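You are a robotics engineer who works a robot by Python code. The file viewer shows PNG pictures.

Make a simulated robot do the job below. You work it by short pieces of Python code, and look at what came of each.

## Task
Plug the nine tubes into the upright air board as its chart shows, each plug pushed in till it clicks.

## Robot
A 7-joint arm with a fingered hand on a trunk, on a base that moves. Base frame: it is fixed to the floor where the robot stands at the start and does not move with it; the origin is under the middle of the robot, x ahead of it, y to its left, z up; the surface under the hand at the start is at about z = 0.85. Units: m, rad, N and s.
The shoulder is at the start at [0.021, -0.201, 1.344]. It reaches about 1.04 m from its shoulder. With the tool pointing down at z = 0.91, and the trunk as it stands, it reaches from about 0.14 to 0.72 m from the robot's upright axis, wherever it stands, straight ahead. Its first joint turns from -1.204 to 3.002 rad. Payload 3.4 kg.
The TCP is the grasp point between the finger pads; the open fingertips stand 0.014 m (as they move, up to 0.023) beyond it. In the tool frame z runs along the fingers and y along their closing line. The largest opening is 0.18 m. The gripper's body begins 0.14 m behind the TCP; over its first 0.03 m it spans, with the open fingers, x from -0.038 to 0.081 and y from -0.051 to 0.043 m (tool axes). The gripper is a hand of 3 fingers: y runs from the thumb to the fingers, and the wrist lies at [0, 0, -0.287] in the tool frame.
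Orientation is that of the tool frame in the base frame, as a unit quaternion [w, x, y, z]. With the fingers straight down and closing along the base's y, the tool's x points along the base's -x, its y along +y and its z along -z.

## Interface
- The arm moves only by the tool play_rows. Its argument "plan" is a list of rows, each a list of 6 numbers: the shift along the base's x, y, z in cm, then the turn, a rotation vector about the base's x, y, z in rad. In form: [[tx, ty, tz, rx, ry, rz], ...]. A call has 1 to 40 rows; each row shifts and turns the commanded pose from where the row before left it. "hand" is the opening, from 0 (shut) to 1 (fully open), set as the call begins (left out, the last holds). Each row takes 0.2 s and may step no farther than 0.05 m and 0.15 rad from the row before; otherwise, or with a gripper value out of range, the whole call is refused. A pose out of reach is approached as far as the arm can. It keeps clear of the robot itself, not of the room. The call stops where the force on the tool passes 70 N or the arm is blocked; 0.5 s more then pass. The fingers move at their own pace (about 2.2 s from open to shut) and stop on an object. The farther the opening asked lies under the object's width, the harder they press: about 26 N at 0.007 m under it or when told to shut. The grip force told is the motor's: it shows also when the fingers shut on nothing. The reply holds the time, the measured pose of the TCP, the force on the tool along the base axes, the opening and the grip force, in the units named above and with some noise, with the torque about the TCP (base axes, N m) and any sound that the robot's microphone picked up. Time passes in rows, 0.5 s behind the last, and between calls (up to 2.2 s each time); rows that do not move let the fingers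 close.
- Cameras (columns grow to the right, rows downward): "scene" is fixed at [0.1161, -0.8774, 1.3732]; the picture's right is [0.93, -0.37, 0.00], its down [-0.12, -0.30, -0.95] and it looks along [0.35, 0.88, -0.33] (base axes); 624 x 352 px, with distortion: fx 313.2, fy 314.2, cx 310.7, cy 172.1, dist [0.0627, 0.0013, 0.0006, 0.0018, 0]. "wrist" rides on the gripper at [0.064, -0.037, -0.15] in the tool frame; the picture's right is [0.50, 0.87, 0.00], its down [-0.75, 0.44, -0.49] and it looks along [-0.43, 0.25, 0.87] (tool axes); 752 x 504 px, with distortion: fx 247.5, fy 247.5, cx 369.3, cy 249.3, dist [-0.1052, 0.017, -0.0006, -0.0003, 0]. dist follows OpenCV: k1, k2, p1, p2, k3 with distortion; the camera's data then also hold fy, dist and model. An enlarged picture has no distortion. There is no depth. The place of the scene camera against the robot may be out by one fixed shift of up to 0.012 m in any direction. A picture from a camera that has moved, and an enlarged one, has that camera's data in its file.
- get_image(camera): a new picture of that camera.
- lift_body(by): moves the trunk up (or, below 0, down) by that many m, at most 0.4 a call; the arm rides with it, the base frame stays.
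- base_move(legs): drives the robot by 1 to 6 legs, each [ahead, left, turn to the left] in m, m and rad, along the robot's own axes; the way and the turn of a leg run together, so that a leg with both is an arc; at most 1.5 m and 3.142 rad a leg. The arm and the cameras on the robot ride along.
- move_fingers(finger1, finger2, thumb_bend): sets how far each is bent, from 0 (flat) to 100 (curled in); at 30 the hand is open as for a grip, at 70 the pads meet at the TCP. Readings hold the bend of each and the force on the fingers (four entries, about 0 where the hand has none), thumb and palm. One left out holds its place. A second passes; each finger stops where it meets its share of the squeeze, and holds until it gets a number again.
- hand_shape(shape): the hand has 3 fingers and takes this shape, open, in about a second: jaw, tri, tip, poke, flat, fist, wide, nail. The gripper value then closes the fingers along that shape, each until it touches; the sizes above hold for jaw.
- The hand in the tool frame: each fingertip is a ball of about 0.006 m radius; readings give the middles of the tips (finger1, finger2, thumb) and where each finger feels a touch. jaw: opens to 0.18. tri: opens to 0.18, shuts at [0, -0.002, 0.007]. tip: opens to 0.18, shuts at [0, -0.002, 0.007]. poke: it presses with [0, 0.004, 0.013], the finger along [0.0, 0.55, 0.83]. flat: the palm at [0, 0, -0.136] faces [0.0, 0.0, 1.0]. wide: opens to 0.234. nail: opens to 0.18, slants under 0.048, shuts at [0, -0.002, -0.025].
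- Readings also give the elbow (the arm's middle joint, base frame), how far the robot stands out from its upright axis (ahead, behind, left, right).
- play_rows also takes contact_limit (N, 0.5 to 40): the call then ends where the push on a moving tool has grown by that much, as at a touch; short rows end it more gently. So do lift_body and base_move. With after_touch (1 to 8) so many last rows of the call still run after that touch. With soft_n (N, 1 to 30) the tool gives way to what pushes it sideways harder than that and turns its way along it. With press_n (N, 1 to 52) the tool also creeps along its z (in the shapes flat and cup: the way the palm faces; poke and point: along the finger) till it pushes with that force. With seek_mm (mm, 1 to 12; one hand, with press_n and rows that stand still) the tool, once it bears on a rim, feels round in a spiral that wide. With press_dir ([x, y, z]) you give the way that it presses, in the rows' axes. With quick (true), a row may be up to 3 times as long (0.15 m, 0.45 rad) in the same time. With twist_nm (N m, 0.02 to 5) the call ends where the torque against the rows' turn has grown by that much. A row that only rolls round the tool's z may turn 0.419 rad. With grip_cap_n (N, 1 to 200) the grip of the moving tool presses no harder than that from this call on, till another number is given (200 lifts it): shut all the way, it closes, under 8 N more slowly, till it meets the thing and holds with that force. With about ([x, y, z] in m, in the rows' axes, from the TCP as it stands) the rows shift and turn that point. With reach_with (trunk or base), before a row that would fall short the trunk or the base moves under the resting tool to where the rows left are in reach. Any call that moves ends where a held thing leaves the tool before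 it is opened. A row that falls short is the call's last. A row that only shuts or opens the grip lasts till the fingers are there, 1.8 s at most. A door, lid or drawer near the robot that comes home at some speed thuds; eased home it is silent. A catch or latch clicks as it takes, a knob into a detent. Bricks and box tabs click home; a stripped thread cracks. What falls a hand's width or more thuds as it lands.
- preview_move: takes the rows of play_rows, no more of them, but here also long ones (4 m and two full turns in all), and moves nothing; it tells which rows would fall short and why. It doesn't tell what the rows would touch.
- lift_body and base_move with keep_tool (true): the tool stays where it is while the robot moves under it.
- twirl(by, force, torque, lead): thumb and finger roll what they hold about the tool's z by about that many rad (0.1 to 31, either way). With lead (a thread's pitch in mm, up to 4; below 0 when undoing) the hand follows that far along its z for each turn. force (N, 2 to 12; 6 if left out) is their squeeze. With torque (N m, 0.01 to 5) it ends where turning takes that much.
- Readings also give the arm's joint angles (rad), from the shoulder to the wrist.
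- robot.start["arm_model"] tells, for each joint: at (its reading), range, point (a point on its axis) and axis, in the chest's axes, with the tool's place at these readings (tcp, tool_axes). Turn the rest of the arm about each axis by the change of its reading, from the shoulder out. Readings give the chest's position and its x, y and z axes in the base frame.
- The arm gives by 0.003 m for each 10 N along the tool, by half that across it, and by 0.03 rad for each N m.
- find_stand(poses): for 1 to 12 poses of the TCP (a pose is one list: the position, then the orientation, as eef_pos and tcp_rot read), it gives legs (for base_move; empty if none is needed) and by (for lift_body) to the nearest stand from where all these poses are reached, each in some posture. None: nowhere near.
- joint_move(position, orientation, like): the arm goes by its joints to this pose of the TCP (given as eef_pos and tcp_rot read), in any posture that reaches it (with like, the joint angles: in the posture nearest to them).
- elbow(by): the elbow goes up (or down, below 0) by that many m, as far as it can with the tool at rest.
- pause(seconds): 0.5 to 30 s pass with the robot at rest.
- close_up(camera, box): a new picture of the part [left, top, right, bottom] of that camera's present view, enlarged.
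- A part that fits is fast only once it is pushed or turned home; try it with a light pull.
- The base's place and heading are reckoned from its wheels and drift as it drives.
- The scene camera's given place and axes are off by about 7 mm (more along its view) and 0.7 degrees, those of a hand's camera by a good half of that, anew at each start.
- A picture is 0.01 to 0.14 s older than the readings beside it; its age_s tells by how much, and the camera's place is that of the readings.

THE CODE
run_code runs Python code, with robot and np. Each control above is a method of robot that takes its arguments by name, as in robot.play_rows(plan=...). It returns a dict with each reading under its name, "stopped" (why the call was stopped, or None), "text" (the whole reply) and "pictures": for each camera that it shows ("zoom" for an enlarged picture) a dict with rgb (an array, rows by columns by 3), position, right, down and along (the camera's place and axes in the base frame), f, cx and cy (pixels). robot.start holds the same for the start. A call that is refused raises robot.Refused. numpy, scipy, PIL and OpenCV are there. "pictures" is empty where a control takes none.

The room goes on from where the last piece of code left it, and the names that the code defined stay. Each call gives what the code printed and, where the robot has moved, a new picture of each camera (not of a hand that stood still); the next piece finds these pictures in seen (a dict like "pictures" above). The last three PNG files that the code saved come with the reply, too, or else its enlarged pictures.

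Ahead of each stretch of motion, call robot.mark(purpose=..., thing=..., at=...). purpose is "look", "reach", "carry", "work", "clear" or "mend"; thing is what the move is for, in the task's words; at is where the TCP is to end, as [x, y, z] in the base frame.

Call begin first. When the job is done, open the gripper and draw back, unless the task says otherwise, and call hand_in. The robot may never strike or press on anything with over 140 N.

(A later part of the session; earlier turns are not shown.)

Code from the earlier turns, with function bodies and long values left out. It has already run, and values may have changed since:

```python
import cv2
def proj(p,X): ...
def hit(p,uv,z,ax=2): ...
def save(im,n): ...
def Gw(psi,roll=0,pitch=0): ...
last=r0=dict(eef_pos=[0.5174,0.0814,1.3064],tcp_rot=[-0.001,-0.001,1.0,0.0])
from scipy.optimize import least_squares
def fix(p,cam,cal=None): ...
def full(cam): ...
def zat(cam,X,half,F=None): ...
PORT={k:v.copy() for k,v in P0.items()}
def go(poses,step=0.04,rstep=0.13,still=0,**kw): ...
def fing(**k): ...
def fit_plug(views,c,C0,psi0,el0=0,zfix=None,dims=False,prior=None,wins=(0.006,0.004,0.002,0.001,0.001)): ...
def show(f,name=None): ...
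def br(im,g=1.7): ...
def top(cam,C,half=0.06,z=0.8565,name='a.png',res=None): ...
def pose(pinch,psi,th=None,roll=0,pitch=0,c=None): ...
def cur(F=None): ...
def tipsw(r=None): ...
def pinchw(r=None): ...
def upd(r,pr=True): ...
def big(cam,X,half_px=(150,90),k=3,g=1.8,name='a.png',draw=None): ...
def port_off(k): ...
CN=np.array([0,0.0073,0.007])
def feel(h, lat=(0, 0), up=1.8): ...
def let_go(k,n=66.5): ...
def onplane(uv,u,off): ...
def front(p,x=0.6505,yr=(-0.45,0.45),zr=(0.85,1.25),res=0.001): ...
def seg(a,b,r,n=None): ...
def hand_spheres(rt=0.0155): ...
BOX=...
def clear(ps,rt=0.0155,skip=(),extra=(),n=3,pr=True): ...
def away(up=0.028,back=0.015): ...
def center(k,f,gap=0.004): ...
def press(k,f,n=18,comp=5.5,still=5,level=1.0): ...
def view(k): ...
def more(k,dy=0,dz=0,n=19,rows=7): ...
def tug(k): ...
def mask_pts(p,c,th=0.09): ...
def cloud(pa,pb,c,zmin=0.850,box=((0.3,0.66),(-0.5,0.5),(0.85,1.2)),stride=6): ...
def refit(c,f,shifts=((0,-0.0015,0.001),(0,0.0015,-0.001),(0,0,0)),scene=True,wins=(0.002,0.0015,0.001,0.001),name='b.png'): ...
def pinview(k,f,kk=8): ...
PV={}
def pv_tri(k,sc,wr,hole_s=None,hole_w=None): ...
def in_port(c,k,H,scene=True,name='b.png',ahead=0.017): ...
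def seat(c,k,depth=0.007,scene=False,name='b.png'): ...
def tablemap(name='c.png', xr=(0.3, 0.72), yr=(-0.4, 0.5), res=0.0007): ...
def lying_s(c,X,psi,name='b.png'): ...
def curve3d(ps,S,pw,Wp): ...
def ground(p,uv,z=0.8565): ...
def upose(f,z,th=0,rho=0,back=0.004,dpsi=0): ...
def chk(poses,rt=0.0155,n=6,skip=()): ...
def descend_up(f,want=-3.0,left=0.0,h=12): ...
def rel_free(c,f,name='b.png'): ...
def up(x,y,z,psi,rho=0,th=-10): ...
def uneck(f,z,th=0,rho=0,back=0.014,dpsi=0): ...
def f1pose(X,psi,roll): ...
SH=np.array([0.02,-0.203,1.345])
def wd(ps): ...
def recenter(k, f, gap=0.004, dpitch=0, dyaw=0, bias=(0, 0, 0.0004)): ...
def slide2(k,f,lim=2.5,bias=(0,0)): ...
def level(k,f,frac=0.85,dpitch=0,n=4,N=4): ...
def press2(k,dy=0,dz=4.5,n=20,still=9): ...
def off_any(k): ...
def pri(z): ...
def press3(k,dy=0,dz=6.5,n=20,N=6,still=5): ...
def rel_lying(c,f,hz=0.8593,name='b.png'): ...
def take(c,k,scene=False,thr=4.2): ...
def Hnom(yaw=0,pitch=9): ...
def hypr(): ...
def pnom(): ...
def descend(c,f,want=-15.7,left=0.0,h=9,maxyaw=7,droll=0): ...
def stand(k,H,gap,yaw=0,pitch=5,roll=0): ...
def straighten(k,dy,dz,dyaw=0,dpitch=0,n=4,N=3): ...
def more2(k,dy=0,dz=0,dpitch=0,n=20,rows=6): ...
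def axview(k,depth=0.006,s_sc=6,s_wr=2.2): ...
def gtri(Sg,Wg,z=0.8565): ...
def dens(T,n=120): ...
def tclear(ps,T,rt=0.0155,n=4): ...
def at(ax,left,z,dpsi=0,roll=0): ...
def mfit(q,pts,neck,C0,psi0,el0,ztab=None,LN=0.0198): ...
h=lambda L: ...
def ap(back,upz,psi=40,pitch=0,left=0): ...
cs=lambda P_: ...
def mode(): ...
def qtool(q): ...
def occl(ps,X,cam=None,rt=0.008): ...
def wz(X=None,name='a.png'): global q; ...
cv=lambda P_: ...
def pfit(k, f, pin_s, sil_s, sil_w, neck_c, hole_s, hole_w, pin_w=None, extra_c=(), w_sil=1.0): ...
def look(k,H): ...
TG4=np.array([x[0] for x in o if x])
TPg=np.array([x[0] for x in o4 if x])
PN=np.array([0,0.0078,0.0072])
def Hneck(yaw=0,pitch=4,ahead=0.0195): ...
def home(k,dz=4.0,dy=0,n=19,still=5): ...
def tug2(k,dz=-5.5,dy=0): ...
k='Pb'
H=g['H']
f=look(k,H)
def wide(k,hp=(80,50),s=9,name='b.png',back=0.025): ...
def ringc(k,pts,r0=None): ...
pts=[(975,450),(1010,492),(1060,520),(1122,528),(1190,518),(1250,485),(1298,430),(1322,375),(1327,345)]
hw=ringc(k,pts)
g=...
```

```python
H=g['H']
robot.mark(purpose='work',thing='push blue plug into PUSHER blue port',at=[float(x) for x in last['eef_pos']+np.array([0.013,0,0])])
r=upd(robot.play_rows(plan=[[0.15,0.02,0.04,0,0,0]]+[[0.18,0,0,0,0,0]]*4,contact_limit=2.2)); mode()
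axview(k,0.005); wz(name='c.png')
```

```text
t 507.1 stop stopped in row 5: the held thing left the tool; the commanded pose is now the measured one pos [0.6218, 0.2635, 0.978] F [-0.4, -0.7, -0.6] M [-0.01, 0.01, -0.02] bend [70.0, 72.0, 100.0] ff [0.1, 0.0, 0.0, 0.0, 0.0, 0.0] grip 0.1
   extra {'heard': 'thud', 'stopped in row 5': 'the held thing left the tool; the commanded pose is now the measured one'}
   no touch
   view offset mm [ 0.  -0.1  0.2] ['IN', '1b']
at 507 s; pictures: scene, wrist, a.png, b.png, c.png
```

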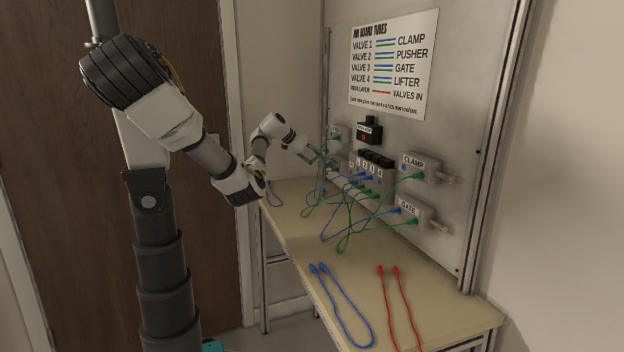

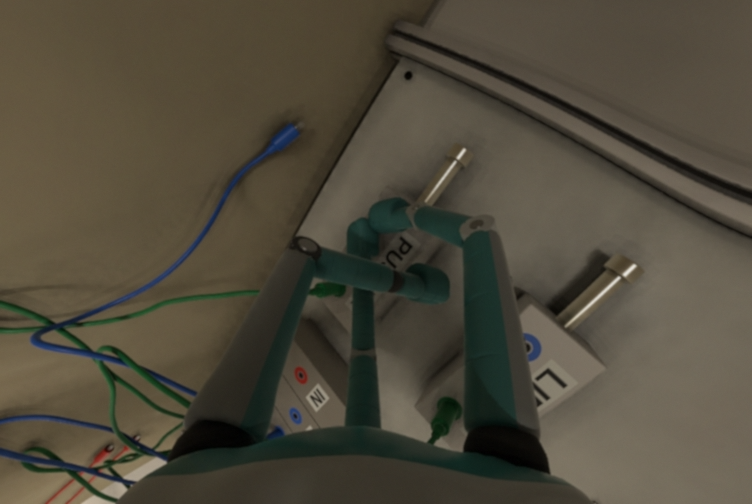

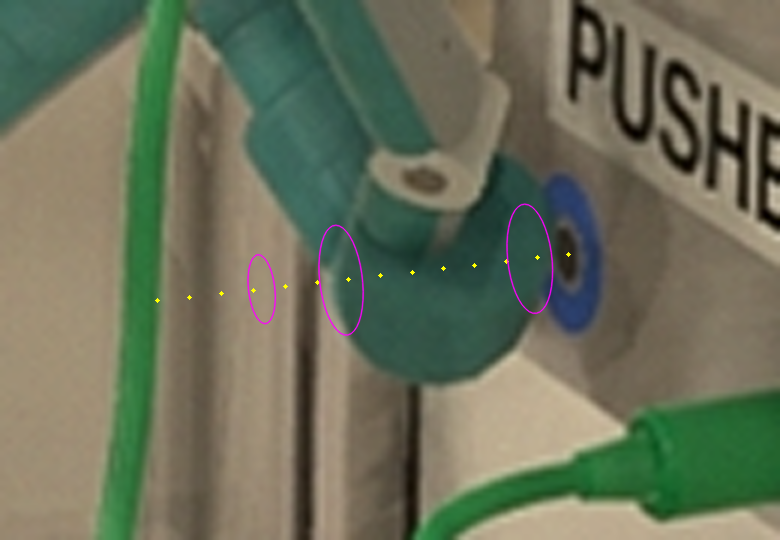

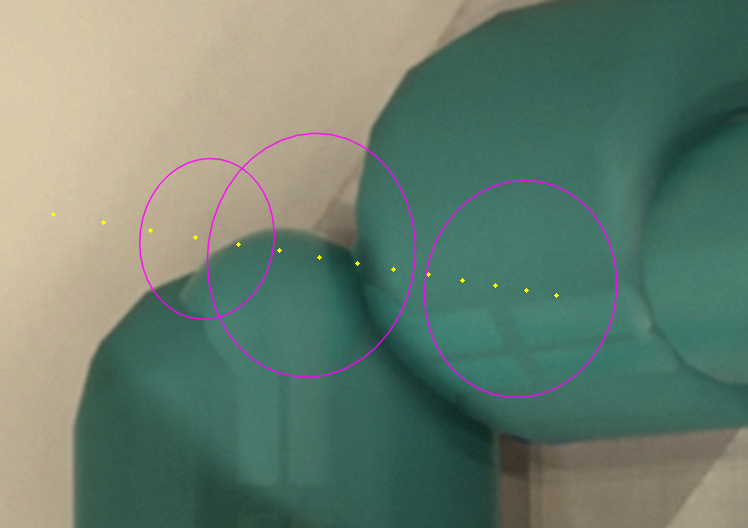

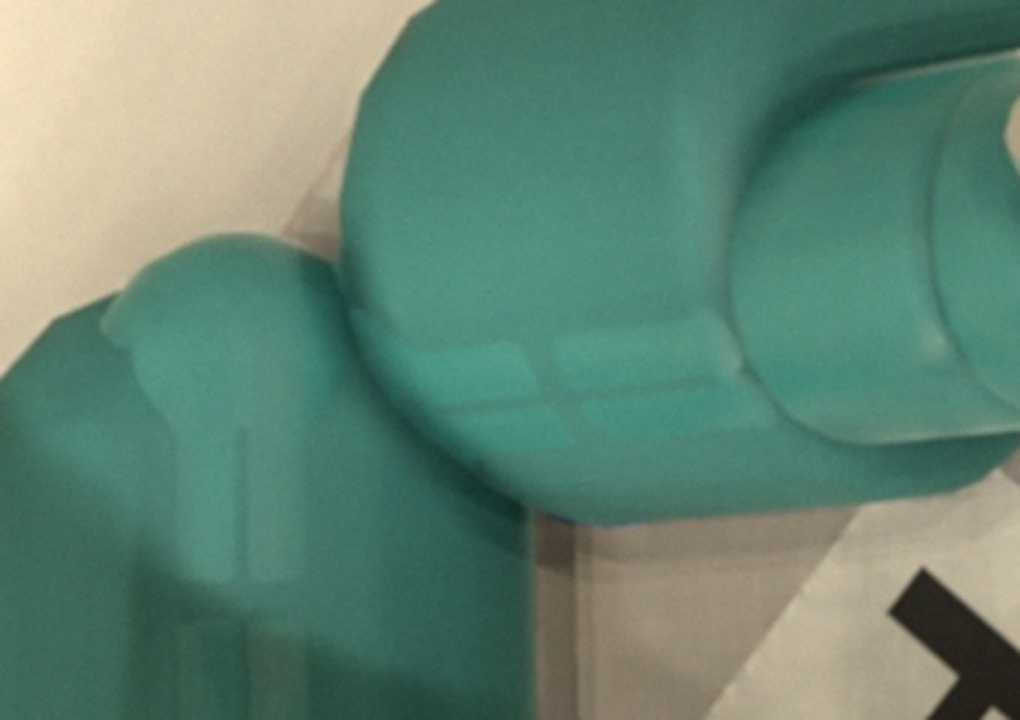

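```python
F=fix(full('wrist'),'wrist')
X=hit(F,(286,136),0.8565); print(X, hit(F,(263,155),0.8565), hit(F,(300,125),0.8565))
top('wrist',X,half=0.07,name='a.png')
big('scene',X,(170,100),4,name='b.png')
```

```text
[0.6261 0.2763 0.8565] [0.6132 0.2527 0.8565] [0.6342 0.2907 0.8565]
at 507 s; pictures: a.png, b.png
```

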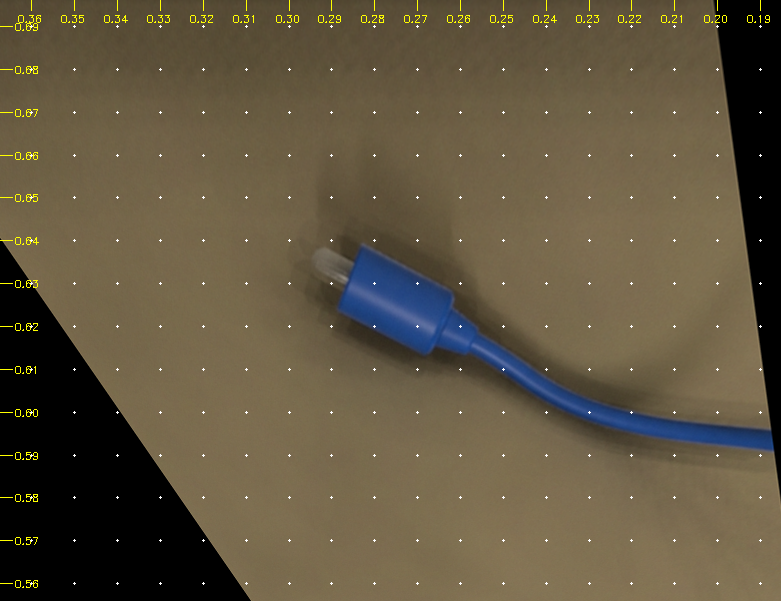

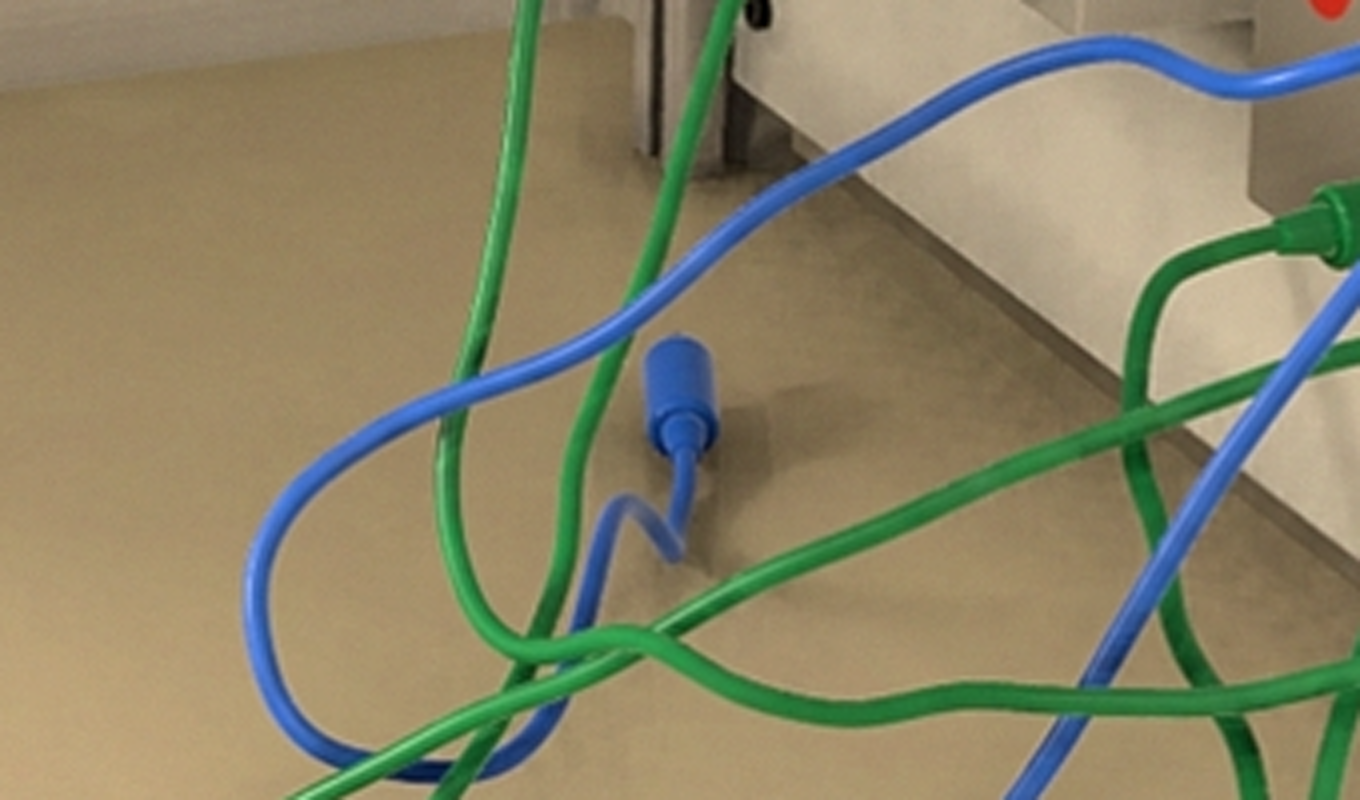

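```python
X=np.array([0.626,0.275,0.8565])
f=fit_plug([(zat('wrist',X,0.03),'wrist'),(zat('scene',X,0.03),'scene')],'b',X,62); show(f,'b.png')
print(BOX); print(CN,PN,SH); print(TG4,TPg)
print(last['joint angles'],last['elbow'],last['robot x, y, heading'],last['chest position'])
for dpsi in (0,-15,-30,-45):
    P=pose(f['C']-f['a']*0.0175,f['psi']+dpsi,c=PN); print(dpsi,wd(P)); clear(P,n=4); print(tclear(P,TG4,n=2),tclear(P,TPg,n=2))
```

```text
C [0.6246 0.2752 0.8579] psi 67.9 el 6.8 R 6.38 L 24.00 n [107, 113] inl 150 sd [0.04 0.03 0.04] [0.2 0.3]
{'valve': ([0.65, -0.114, 0.95], [0.7, 0.116, 1.073]), 'sol': ([0.655, -0.11, 1.07], [0.7, 0.065, 1.095]), 'reg': ([0.65, -0.03, 1.122], [0.7, 0.07, 1.19]), 'board': ([0.7, -1, 0.85], [0.8, 1, 2]), 'postR': ([0.675, -0.44, 0.85], [0.72, -0.385, 2]), 'postL': ([0.675, 0.385, 0.85], [0.72, 0.44, 2]), 'P': ([0.65, 0.173, 0.957], [0.7, 0.297, 1.014]), 'Prod': ([0.662, 0.297, 0.97], [0.69, 0.36, 0.996]), 'L': ([0.65, 0.173, 1.0870000000000002], [0.7, 0.297, 1.1440000000000001]), 'Lrod': ([0.662, 0.297, 1.1], [0.69, 0.36, 1.1260000000000001]), 'G': ([0.65, -0.297, 0.957], [0.7, -0.173, 1.014]), 'Grod': ([0.662, -0.36, 0.97], [0.69, -0.297, 0.996]), 'C': ([0.65, -0.297, 1.0870000000000002], [0.7, -0.173, 1.1440000000000001]), 'Crod': ([0.662, -0.36, 1.1], [0.69, -0.297, 1.1260000000000001])}
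[0.     0.0073 0.007 ] [0.     0.0078 0.0072] [ 0.02  -0.203  1.345]
[[0.611 0.198 1.101]
 [0.593 0.195 1.095]
 [0.573 0.186 1.079]
 [0.556 0.17  1.056]
 [0.541 0.151 1.026]
 [0.53  0.135 0.996]
 [0.517 0.122 0.965]
 [0.503 0.112 0.934]
 [0.507 0.095 0.908]
 [0.522 0.085 0.909]
 [0.542 0.071 0.902]
 [0.568 0.057 0.9  ]
 [0.609 0.05  0.897]
 [0.648 0.043 0.901]
 [0.687 0.044 0.906]
 [0.705 0.043 0.907]] [[0.618 0.198 0.973]
 [0.602 0.196 0.969]
 [0.59  0.187 0.955]
 [0.574 0.168 0.936]
 [0.553 0.147 0.917]
 [0.538 0.122 0.904]
 [0.522 0.104 0.889]
 [0.498 0.088 0.874]
 [0.476 0.079 0.86 ]]
[0.593, -0.298, -1.14, 1.333, -0.351, -1.414, 1.093] [0.2324, -0.0598, 1.0536] [-0.0009, -0.0026, 0.002] [0.0036, -0.0005, 1.3474]
0 0.646
   clear [(18, 'P', 'f2prox'), (20, '2btube', 'wrist'), (22, 'Pgtube', 'palm'), (24, 'Pgplug', 'f2prox')]
[('cam', -8, [0.513, 0.119, 0.955]), ('flange', -5, [0.526, 0.131, 0.986])] [('palm', -7, [0.567, 0.161, 0.929]), ('thprox', 6, [0.554, 0.148, 0.918])]
-15 0.618
   clear [(27, 'Pgtube', 'f2prox'), (28, 'Pgplug', 'f2prox'), (29, 'P', 'f2prox'), (54, 'board', 'f2thim')]
[('flange', -39, [0.524, 0.129, 0.982]), ('palm', -23, [0.521, 0.126, 0.976])] [('palm', -4, [0.562, 0.156, 0.925]), ('f2prox', 1, [0.581, 0.176, 0.944])]
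-30 0.608
   clear [(26, 'Pgtube', 'f2prox'), (35, 'Pgplug', 'f2prox'), (40, 'P', 'f2prox'), (60, 'board', 'f2thim')]
[('palm', 1, [0.521, 0.126, 0.976]), ('flange', 2, [0.524, 0.129, 0.982])] [('f2prox', -7, [0.581, 0.176, 0.944]), ('palm', 17, [0.562, 0.156, 0.925])]
-45 0.618
   clear [(31, 'Pgtube', 'f2prox'), (42, 'Pgplug', 'f2prox'), (43, 'P', 'thtip'), (65, 'board', 'f2thim')]
[('palm', 36, [0.524, 0.129, 0.982]), ('flange', 43, [0.526, 0.131, 0.986])] [('f2prox', 8, [0.581, 0.176, 0.944]), ('f2mid', 20, [0.584, 0.18, 0.948])]
at 507 s; pictures: b.png
```

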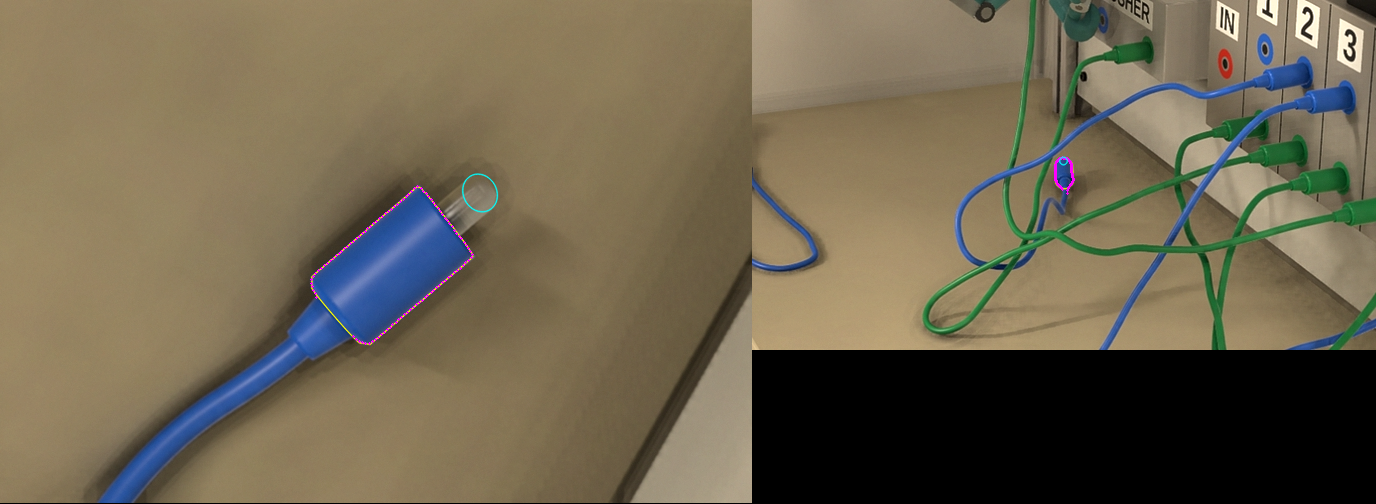

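```python
Fw=full('wrist'); save(cv2.resize(br(Fw['rgb'],1.6)[80:504,0:400],None,fx=2.5,fy=2.5,interpolation=cv2.INTER_CUBIC),'a.png')
Zs=zat('scene',[0.57,0.12,0.93],0.12); save(cv2.resize(br(Zs['rgb'],1.6),None,fx=2.2,fy=2.2,interpolation=cv2.INTER_CUBIC),'b.png')
```

```text
at 507 s; pictures: a.png, b.png
```

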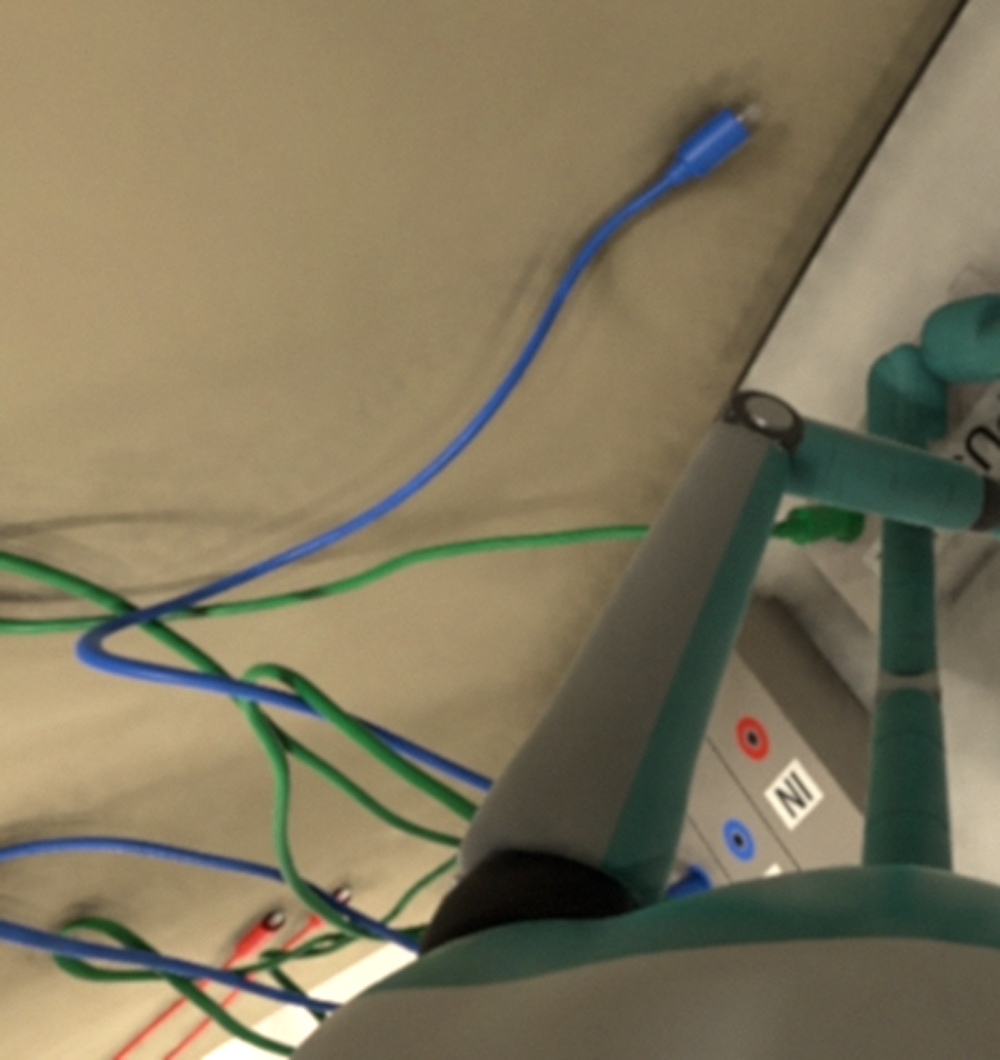

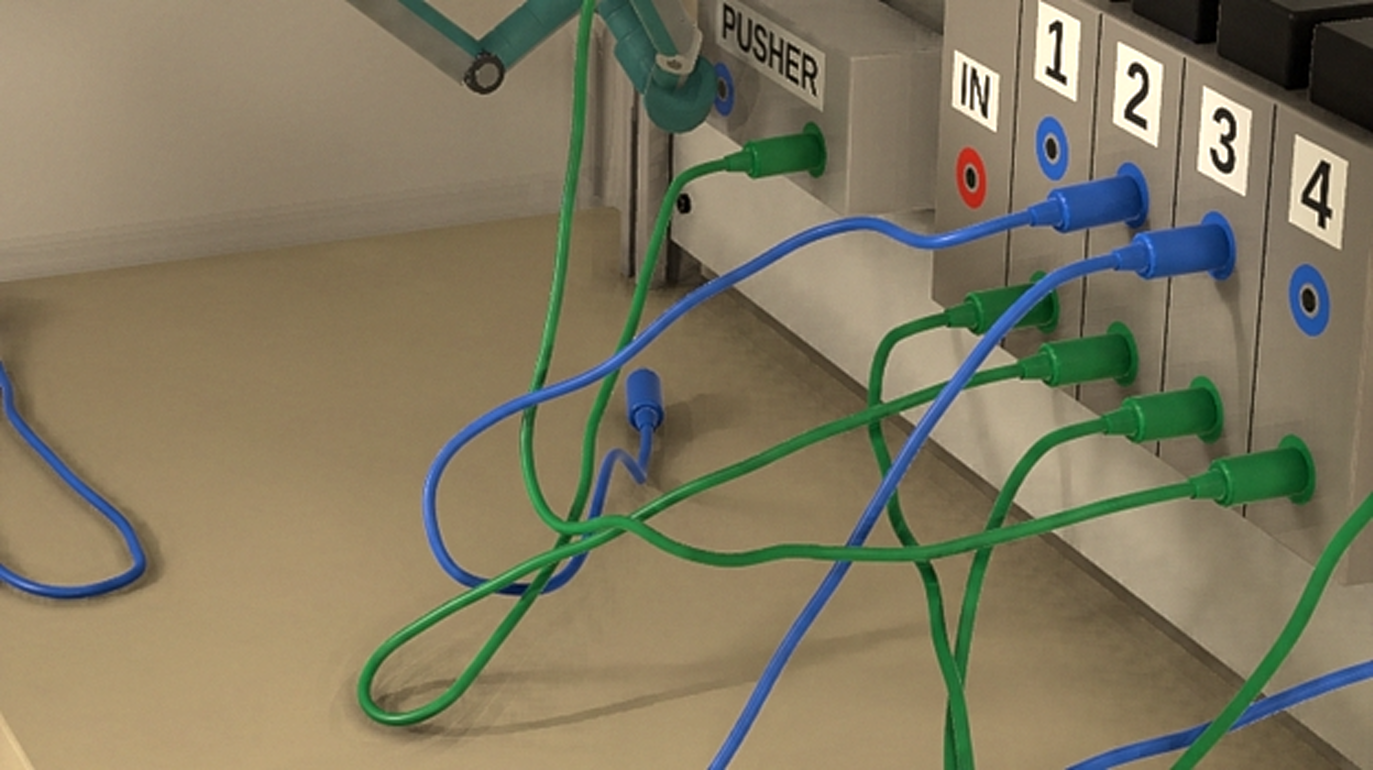

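```python
pw=fix(Fw,'wrist'); ps=fix(Zs,'scene')
W=lambda P_:(np.array(P_,float)+0.5)/2.5-0.5+[0,80]; S=lambda P_:(np.array(P_,float)+0.5)/2.2-0.5
Wb=W([(670,180),(620,218),(585,255),(560,300),(520,370),(470,435),(420,480),(350,528),(280,560),(200,594),(140,615),(95,635),(84,652),(110,667),(170,677),(240,688),(310,707),(400,745),(490,786)])
Sb=S([(647,445),(641,478),(630,462),(618,456),(605,480),(595,520),(575,565),(540,590),(490,587),(450,565),(432,520),(432,475),(460,437),(520,405),(590,378),(650,330),(720,285),(800,240)])
o=curve3d(ps,Sb,pw,Wb)
print('Lg'); o2=curve3d(ps,S([(555,260),(545,350),(528,430),(535,490),(565,526),(620,522),(680,551),(740,559)]),pw,W([(475,815),(400,770),(340,722),(300,685),(268,668),(248,688),(262,722),(282,770),(280,830),(292,885),(335,922)]))
print('Pg'); o3=curve3d(ps,S([(690,178),(660,240),(635,315),(605,390),(590,450),(580,510),(550,570),(510,620)]),pw,W([(645,532),(560,536),(470,546),(410,558),(340,586),(280,602),(200,612),(100,624),(0,629)]))
```

```text
[294. 202.] [[0.614, 0.248, 0.853], [0.537, 0.077, 0.931]]
[291. 217.] [[0.6, 0.221, 0.854], [0.534, 0.073, 0.923]]
[286. 210.] [[0.597, 0.225, 0.858], [0.533, 0.078, 0.926]]
[281. 207.] [[0.574, 0.181, 0.881], [0.53, 0.082, 0.927]]
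[275. 218.] [[0.557, 0.153, 0.887], [0.526, 0.081, 0.92]]
[270. 236.] [[0.545, 0.132, 0.883], [0.52, 0.076, 0.91]]
[261. 257.] [[0.53, 0.113, 0.878], [0.512, 0.071, 0.899]]
[245. 268.] [[0.514, 0.102, 0.877], [0.502, 0.072, 0.892]]
[222. 267.] [[0.497, 0.099, 0.882], [0.489, 0.082, 0.891]]
[204. 257.] [[0.485, 0.103, 0.89], [0.482, 0.096, 0.893]]
[196. 236.] [[0.484, 0.115, 0.9], [0.481, 0.11, 0.902]]
[196. 216.] [[0.489, 0.13, 0.908], [0.484, 0.118, 0.913]]
[209. 198.] [[0.504, 0.143, 0.913], [0.495, 0.12, 0.923]]
[236. 184.] [[0.531, 0.162, 0.913], [0.512, 0.115, 0.933]]
[268. 172.] [[0.595, 0.255, 0.878], [0.53, 0.103, 0.944]]
[295. 150.] [[0.546, 0.097, 0.959]]
[327. 129.] []
[363. 109.] []
Lg
[252. 118.] [[0.529, 0.128, 0.974]]
[247. 159.] [[0.522, 0.119, 0.949], [0.508, 0.087, 0.962]]
[240. 195.] [[0.514, 0.113, 0.926], [0.509, 0.101, 0.931]]
[243. 222.] []
[257. 239.] [[0.516, 0.087, 0.904], [0.512, 0.079, 0.908]]
[282. 237.] [[0.527, 0.072, 0.91], [0.518, 0.052, 0.92]]
[309. 250.] [[0.537, 0.05, 0.909], [0.52, 0.013, 0.927]]
[336. 254.] [[0.548, 0.031, 0.912], [0.524, -0.016, 0.936]]
Pg
[313.  81.] []
[300. 109.] []
[288. 143.] [[0.573, 0.168, 0.936]]
[275. 177.] [[0.555, 0.149, 0.919]]
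[268. 204.] [[0.543, 0.132, 0.907]]
[263. 232.] [[0.531, 0.112, 0.897]]
[250. 259.] [[0.515, 0.096, 0.886]]
[232. 282.] [[0.498, 0.087, 0.877]]
at 507 s; pictures: none, as the robot has not moved
```

```python
TB3=np.array([(0.6,0.221,0.854),(0.574,0.181,0.881),(0.557,0.153,0.887),(0.545,0.132,0.883),(0.53,0.113,0.878),(0.514,0.102,0.877),(0.497,0.099,0.882),(0.485,0.103,0.89),(0.484,0.115,0.9),(0.487,0.122,0.911),(0.495,0.12,0.923),(0.512,0.115,0.933),(0.53,0.103,0.944),(0.546,0.097,0.959),(0.575,0.07,0.995),(0.595,0.03,1.015),(0.61,0,1.02)])
N=f['C']-f['a']*0.0175; print(N)
for yaw in (50,45,40,35,30,25):
  for pit in (0,8):
    P=pose([N[0],N[1],0.8568],yaw,pitch=pit,c=PN); print(yaw,pit,'wd',wd(P),'solid',clear(P,pr=False),[x[:2] for x in tclear(P,TG4,n=1)+tclear(P,TPg,n=1)+tclear(P,TB3,n=2)], 'low',round(min((P[0]+hand_spheres()[0][:,:3]@P[1].T)[:,2]-hand_spheres()[0][:,3]),4))
```

```text
[0.6181 0.2591 0.8558]
50 0 wd 0.614 solid 25 [('flange', -32), ('f2prox', -2), ('palm', 1), ('thprox', 3)] low 0.8499
50 8 wd 0.623 solid 10 [('flange', -32), ('f2prox', -2), ('thprox', 4), ('thmid', 6)] low 0.8499
45 0 wd 0.61 solid 25 [('flange', -18), ('f2prox', -9), ('palm', 6), ('thprox', 10)] low 0.8499
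45 8 wd 0.62 solid 9 [('flange', -20), ('f2prox', -8), ('thprox', 11), ('thmid', 13)] low 0.8499
40 0 wd 0.608 solid 25 [('palm', -4), ('f2prox', -9), ('palm', 13), ('thprox', 17)] low 0.8499
40 8 wd 0.618 solid 9 [('flange', -7), ('f2prox', -9), ('thprox', 17), ('thmid', 19)] low 0.8499
35 0 wd 0.608 solid 26 [('palm', 7), ('f2prox', -5), ('palm', 22), ('f2thim', 22)] low 0.8499
35 8 wd 0.618 solid 11 [('flange', 5), ('f2prox', -8), ('thprox', 24), ('f2thim', 24)] low 0.8499
30 0 wd 0.61 solid 27 [('palm', 19), ('f2prox', 1), ('f2thim', 20), ('f2dist', 23)] low 0.8499
30 8 wd 0.62 solid 13 [('palm', 16), ('f2prox', -3), ('f2thim', 22), ('f2dist', 25)] low 0.8499
25 0 wd 0.615 solid 29 [('palm', 31), ('f2prox', 6), ('f2thim', 18), ('f2dist', 21)] low 0.8499
25 8 wd 0.624 solid 16 [('palm', 26), ('f2prox', 2), ('f2thim', 20), ('f2dist', 23)] low 0.8499
at 507 s; pictures: none, as the robot has not moved
```

```python
N=f['C']-f['a']*0.0185
Hv=pose([N[0]-0.002,N[1]+0.001,0.882],40,c=PN)
V=[pose([0.603,0.272,0.965],12,c=PN),pose([0.600,0.270,0.92],26,c=PN),Hv]
ok=chk(V,rt=0.018)
for P in V: print([x[:2] for x in tclear(P,TG4,n=1)+tclear(P,TPg,n=1)+tclear(P,TB3,n=1)])
if ok:
    robot.mark(purpose='mend',thing='fallen blue tube plug for PUSHER',at=[float(x) for x in Hv[0]])
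    fing(finger1=65.5,finger2=65.5); go(V,step=0.025,still=1)
    f=fit_plug([(zat('wrist',f['C'],0.03),'wrist'),(zat('scene',f['C'],0.03),'scene')],'b',f['C'],f['psi'],f['el']); show(f,'b.png')
    print('pinch rel (plug frame)',(Gw(f['psi']).T@(pinchw()-f['C'])*1000).round(1),'tips',tipsw()[:2])
```

```text
min clearance per leg [9, 4, -10]
   every row is in reach
[('f2prox', 34), ('f2mid', 36), ('f2thim', 104)]
[('f2prox', 37), ('f2mid', 13), ('f2thim', 65)]
[('palm', -8), ('f2prox', -7), ('thprox', 24)]
t 508.0 stop None pos [0.6218, 0.2635, 0.9779] F [-0.05, 0.03, 0.11] M [-0.01, 0.02, 0.01] bend [65.0, 65.0, 100.0] ff [0.0, 0.0, 0.0, 0.0, 0.1, 0.1] grip 0.1
t 510.0 stop None pos [0.6044, 0.2519, 0.8852] F [-8.5, 1.4, 4.8] M [-0.38, -0.61, -0.47] bend [65.0, 65.0, 100.0] ff [0.0, 0.0, 0.0, 0.0, 0.1, 0.0] grip 0.2
   err mm [-1.4  0.4  4.4] deg [-0.04 -1.   -0.33] q [0.576, 0.052, -1.218, 1.511, 0.038, -0.923, 0.668]
C [0.6269 0.276  0.8574] psi 66.6 el -0.2 R 6.38 L 24.00 n [99, 114] inl 121 sd [0.03 0.04 0.04] [0.2 0.3]
pinch rel (plug frame) [-18.8   5.3  30.8] tips [[0.6055 0.2715 0.8883]
 [0.6237 0.2501 0.888 ]]
at 510 s; pictures: scene, wrist, b.png
```

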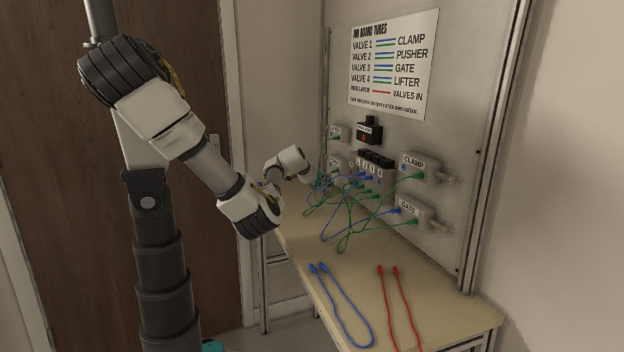

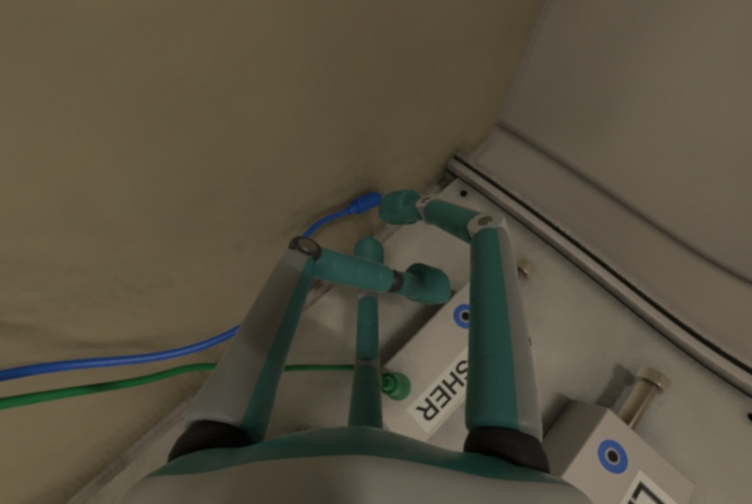

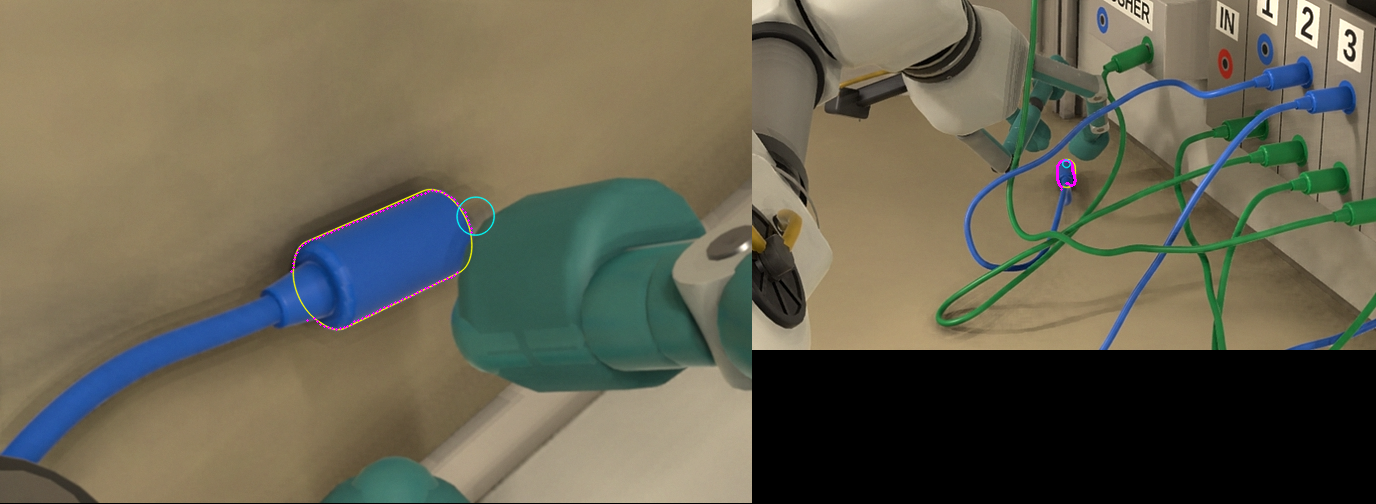

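```python
clear(cur(),rt=0.018,n=5)
big('scene',[0.61,0.198,0.965],(110,80),5,name='a.png')
save(br(zat('wrist',[0.62,0.198,0.97],0.03)['rgb'],1.8),'b.png')
for z in (0.888,0.88,0.87,0.8568):
    for yaw in (40,30):
        P=pose([0.6146,0.2608,z],yaw,c=PN); print(z,yaw,end=' '); clear(P,rt=0.018,n=3)
```

```text
clear [(3, 'Pgtube', 'f2prox'), (9, 'Pgplug', 'f2prox'), (29, 'P', 'f2prox'), (58, 'Prod', 'thtip'), (62, 'board', 'f2thim')]
0.888 40    clear [(1, 'Pgtube', 'f2prox'), (6, 'Pgplug', 'f2prox'), (27, 'P', 'f2prox')]
0.888 30    clear [(1, 'Pgtube', 'f2prox'), (14, 'Pgplug', 'f2prox'), (29, 'P', 'thtip')]
0.88 40    clear [(6, 'Pgtube', 'f2prox'), (13, 'Pgplug', 'f2prox'), (29, 'P', 'f2prox')]
0.88 30    clear [(8, 'Pgtube', 'f2prox'), (20, 'Pgplug', 'f2prox'), (31, 'P', 'thtip')]
0.87 40    clear [(14, 'Pgtube', 'f2prox'), (22, 'Pgplug', 'f2prox'), (32, 'P', 'f2prox')]
0.87 30    clear [(17, 'Pgtube', 'f2prox'), (27, 'Pgplug', 'f2prox'), (36, 'P', 'thtip')]
0.8568 40    clear [(25, 'Pgtube', 'f2prox'), (33, 'Pgplug', 'f2prox'), (39, 'P', 'f2prox')]
0.8568 30    clear [(28, 'Pgtube', 'f2prox'), (38, 'Pgplug', 'f2prox'), (44, 'P', 'thtip')]
at 510 s; pictures: a.png, b.png
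```

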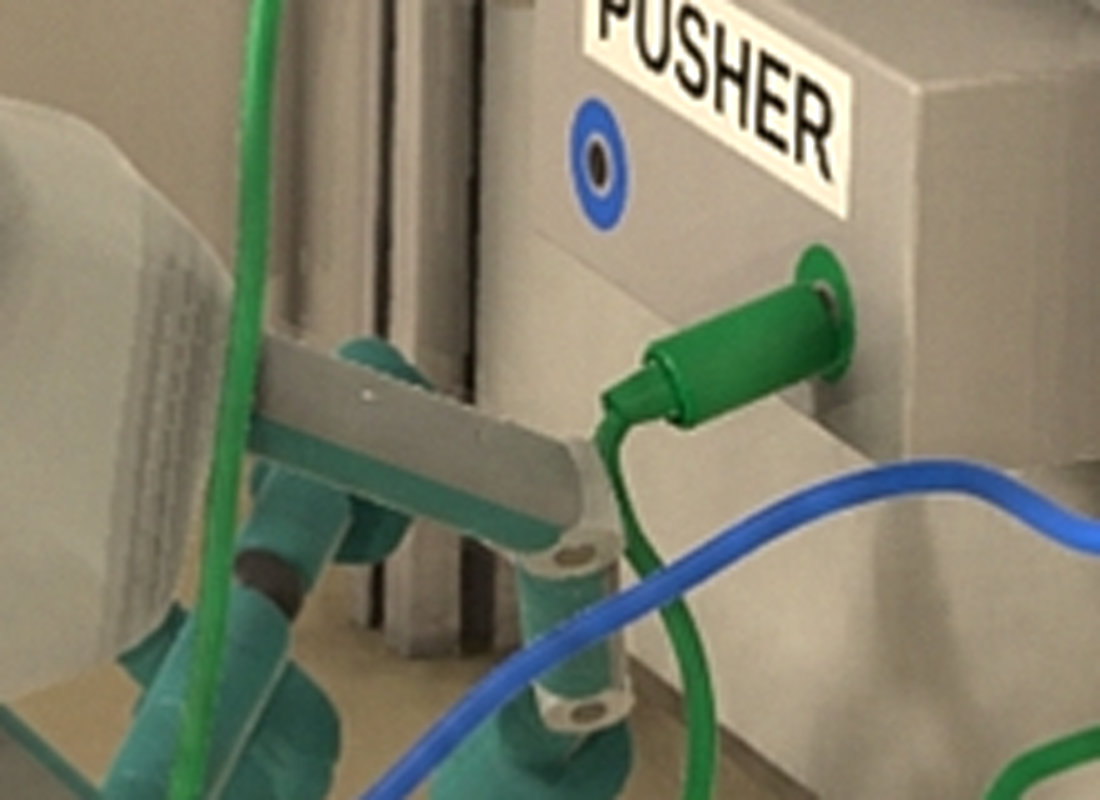

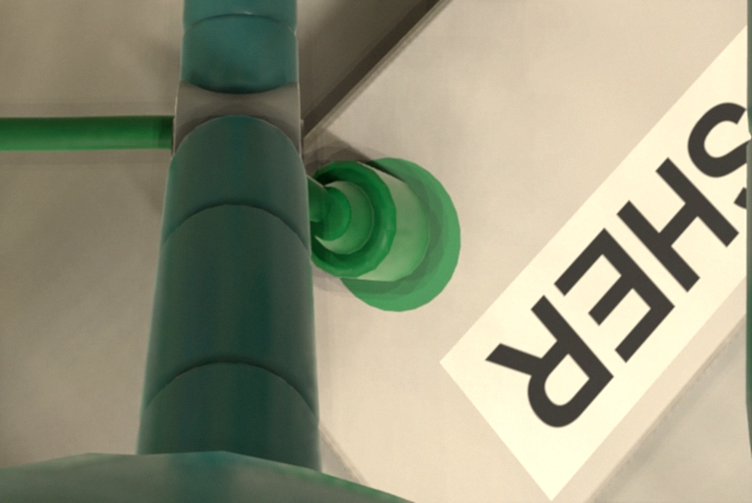

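```python
robot.mark(purpose='mend',thing='ease the knuckle off the green tube at PUSHER',at=[0.60,0.253,0.869])
r=upd(robot.play_rows(plan=[[-0.6,0.1,0.15,0,0,0],[-0.5,0,-0.2,0,0,0],[0,0,-0.55,0,0,0],[0.4,0,-0.55,0,0,0],[0]*6]))
print(tipsw()[:2])
big('scene',[0.61,0.198,0.965],(110,80),5,name='a.png')
f=fit_plug([(zat('wrist',f['C'],0.03),'wrist'),(zat('scene',f['C'],0.03),'scene')],'b',f['C'],f['psi'],f['el']); show(f,'b.png')
print('pinch rel (plug frame)',(Gw(f['psi']).T@(pinchw()-f['C'])*1000).round(1))
```

```text
t 511.4 stop None pos [0.6018, 0.2523, 0.8701] F [-0.4, 0.5, 0.9] M [0.0, -0.02, -0.03] bend [65.0, 65.0, 100.0] ff [0.0, 0.0, 0.0, 0.0, 0.0, 0.0] grip 0.0
[[0.601  0.2714 0.8736]
 [0.62   0.2486 0.8722]]
C [0.6278 0.2771 0.8564] psi 68.3 el 1.5 R 6.39 L 24.00 n [54, 73] inl 100 sd [0.06 0.07 0.05] [0.2 0.3]
pinch rel (plug frame) [-22.2   9.7  16.5]
at 511 s; pictures: scene, wrist, a.png, b.png
```

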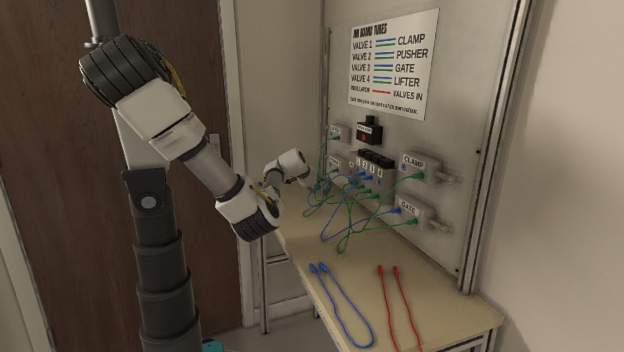

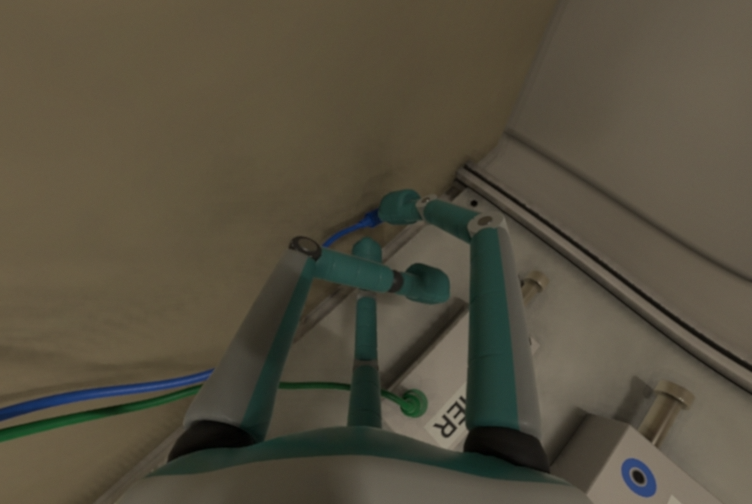

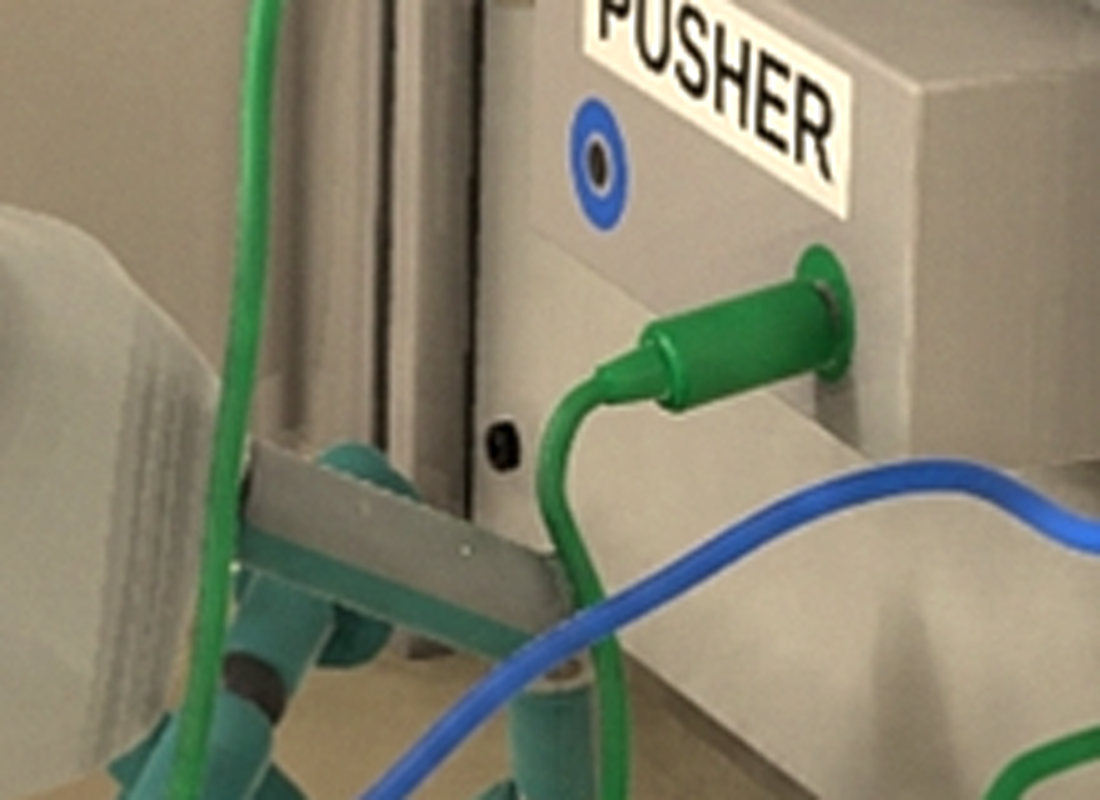

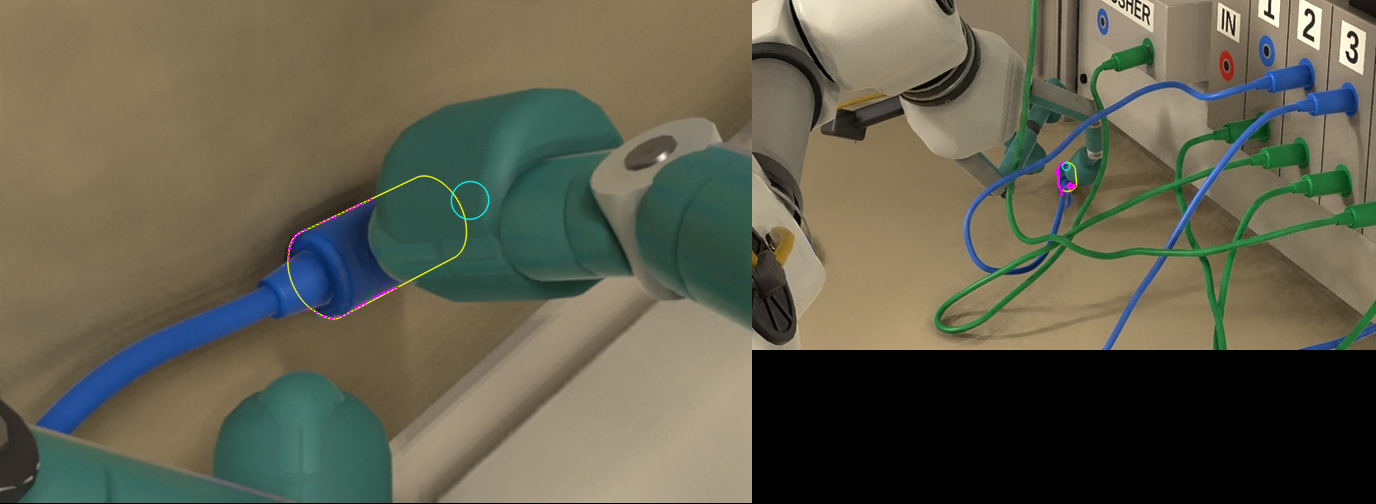

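```python
robot.mark(purpose='reach',thing='blue tube plug for PUSHER',at=[0.6105,0.2528,0.855])
feel(15.5,(8.5,0.5))
wz(name='c.png')
big('scene',[0.62,0.26,0.865],(70,50),7,name='a.png')
print('pinch',pinchw())
```

```text
t 514.6 stop stopped in row 14: the held thing left the tool; the commanded pose is now the measured one pos [0.6099, 0.2534, 0.8558] F [-0.6, -0.2, 0.7] M [0.03, 0.02, 0.02] bend [65.0, 66.0, 100.0] ff [0.0, 0.0, 0.1, 0.1, 0.0, 0.1] grip 0.0
   extra {'a touch in row 10; it went on from row 14': '', 'stopped in row 14': 'the held thing left the tool; the commanded pose is now the measured one'}
   tips [[0.0148, 0.0077, 0.0075], [-0.0137, 0.008, 0.0063]] [0.8578 0.8587]
pinch [0.6179 0.2595 0.8583]
at 515 s; pictures: scene, wrist, c.png, a.png
```

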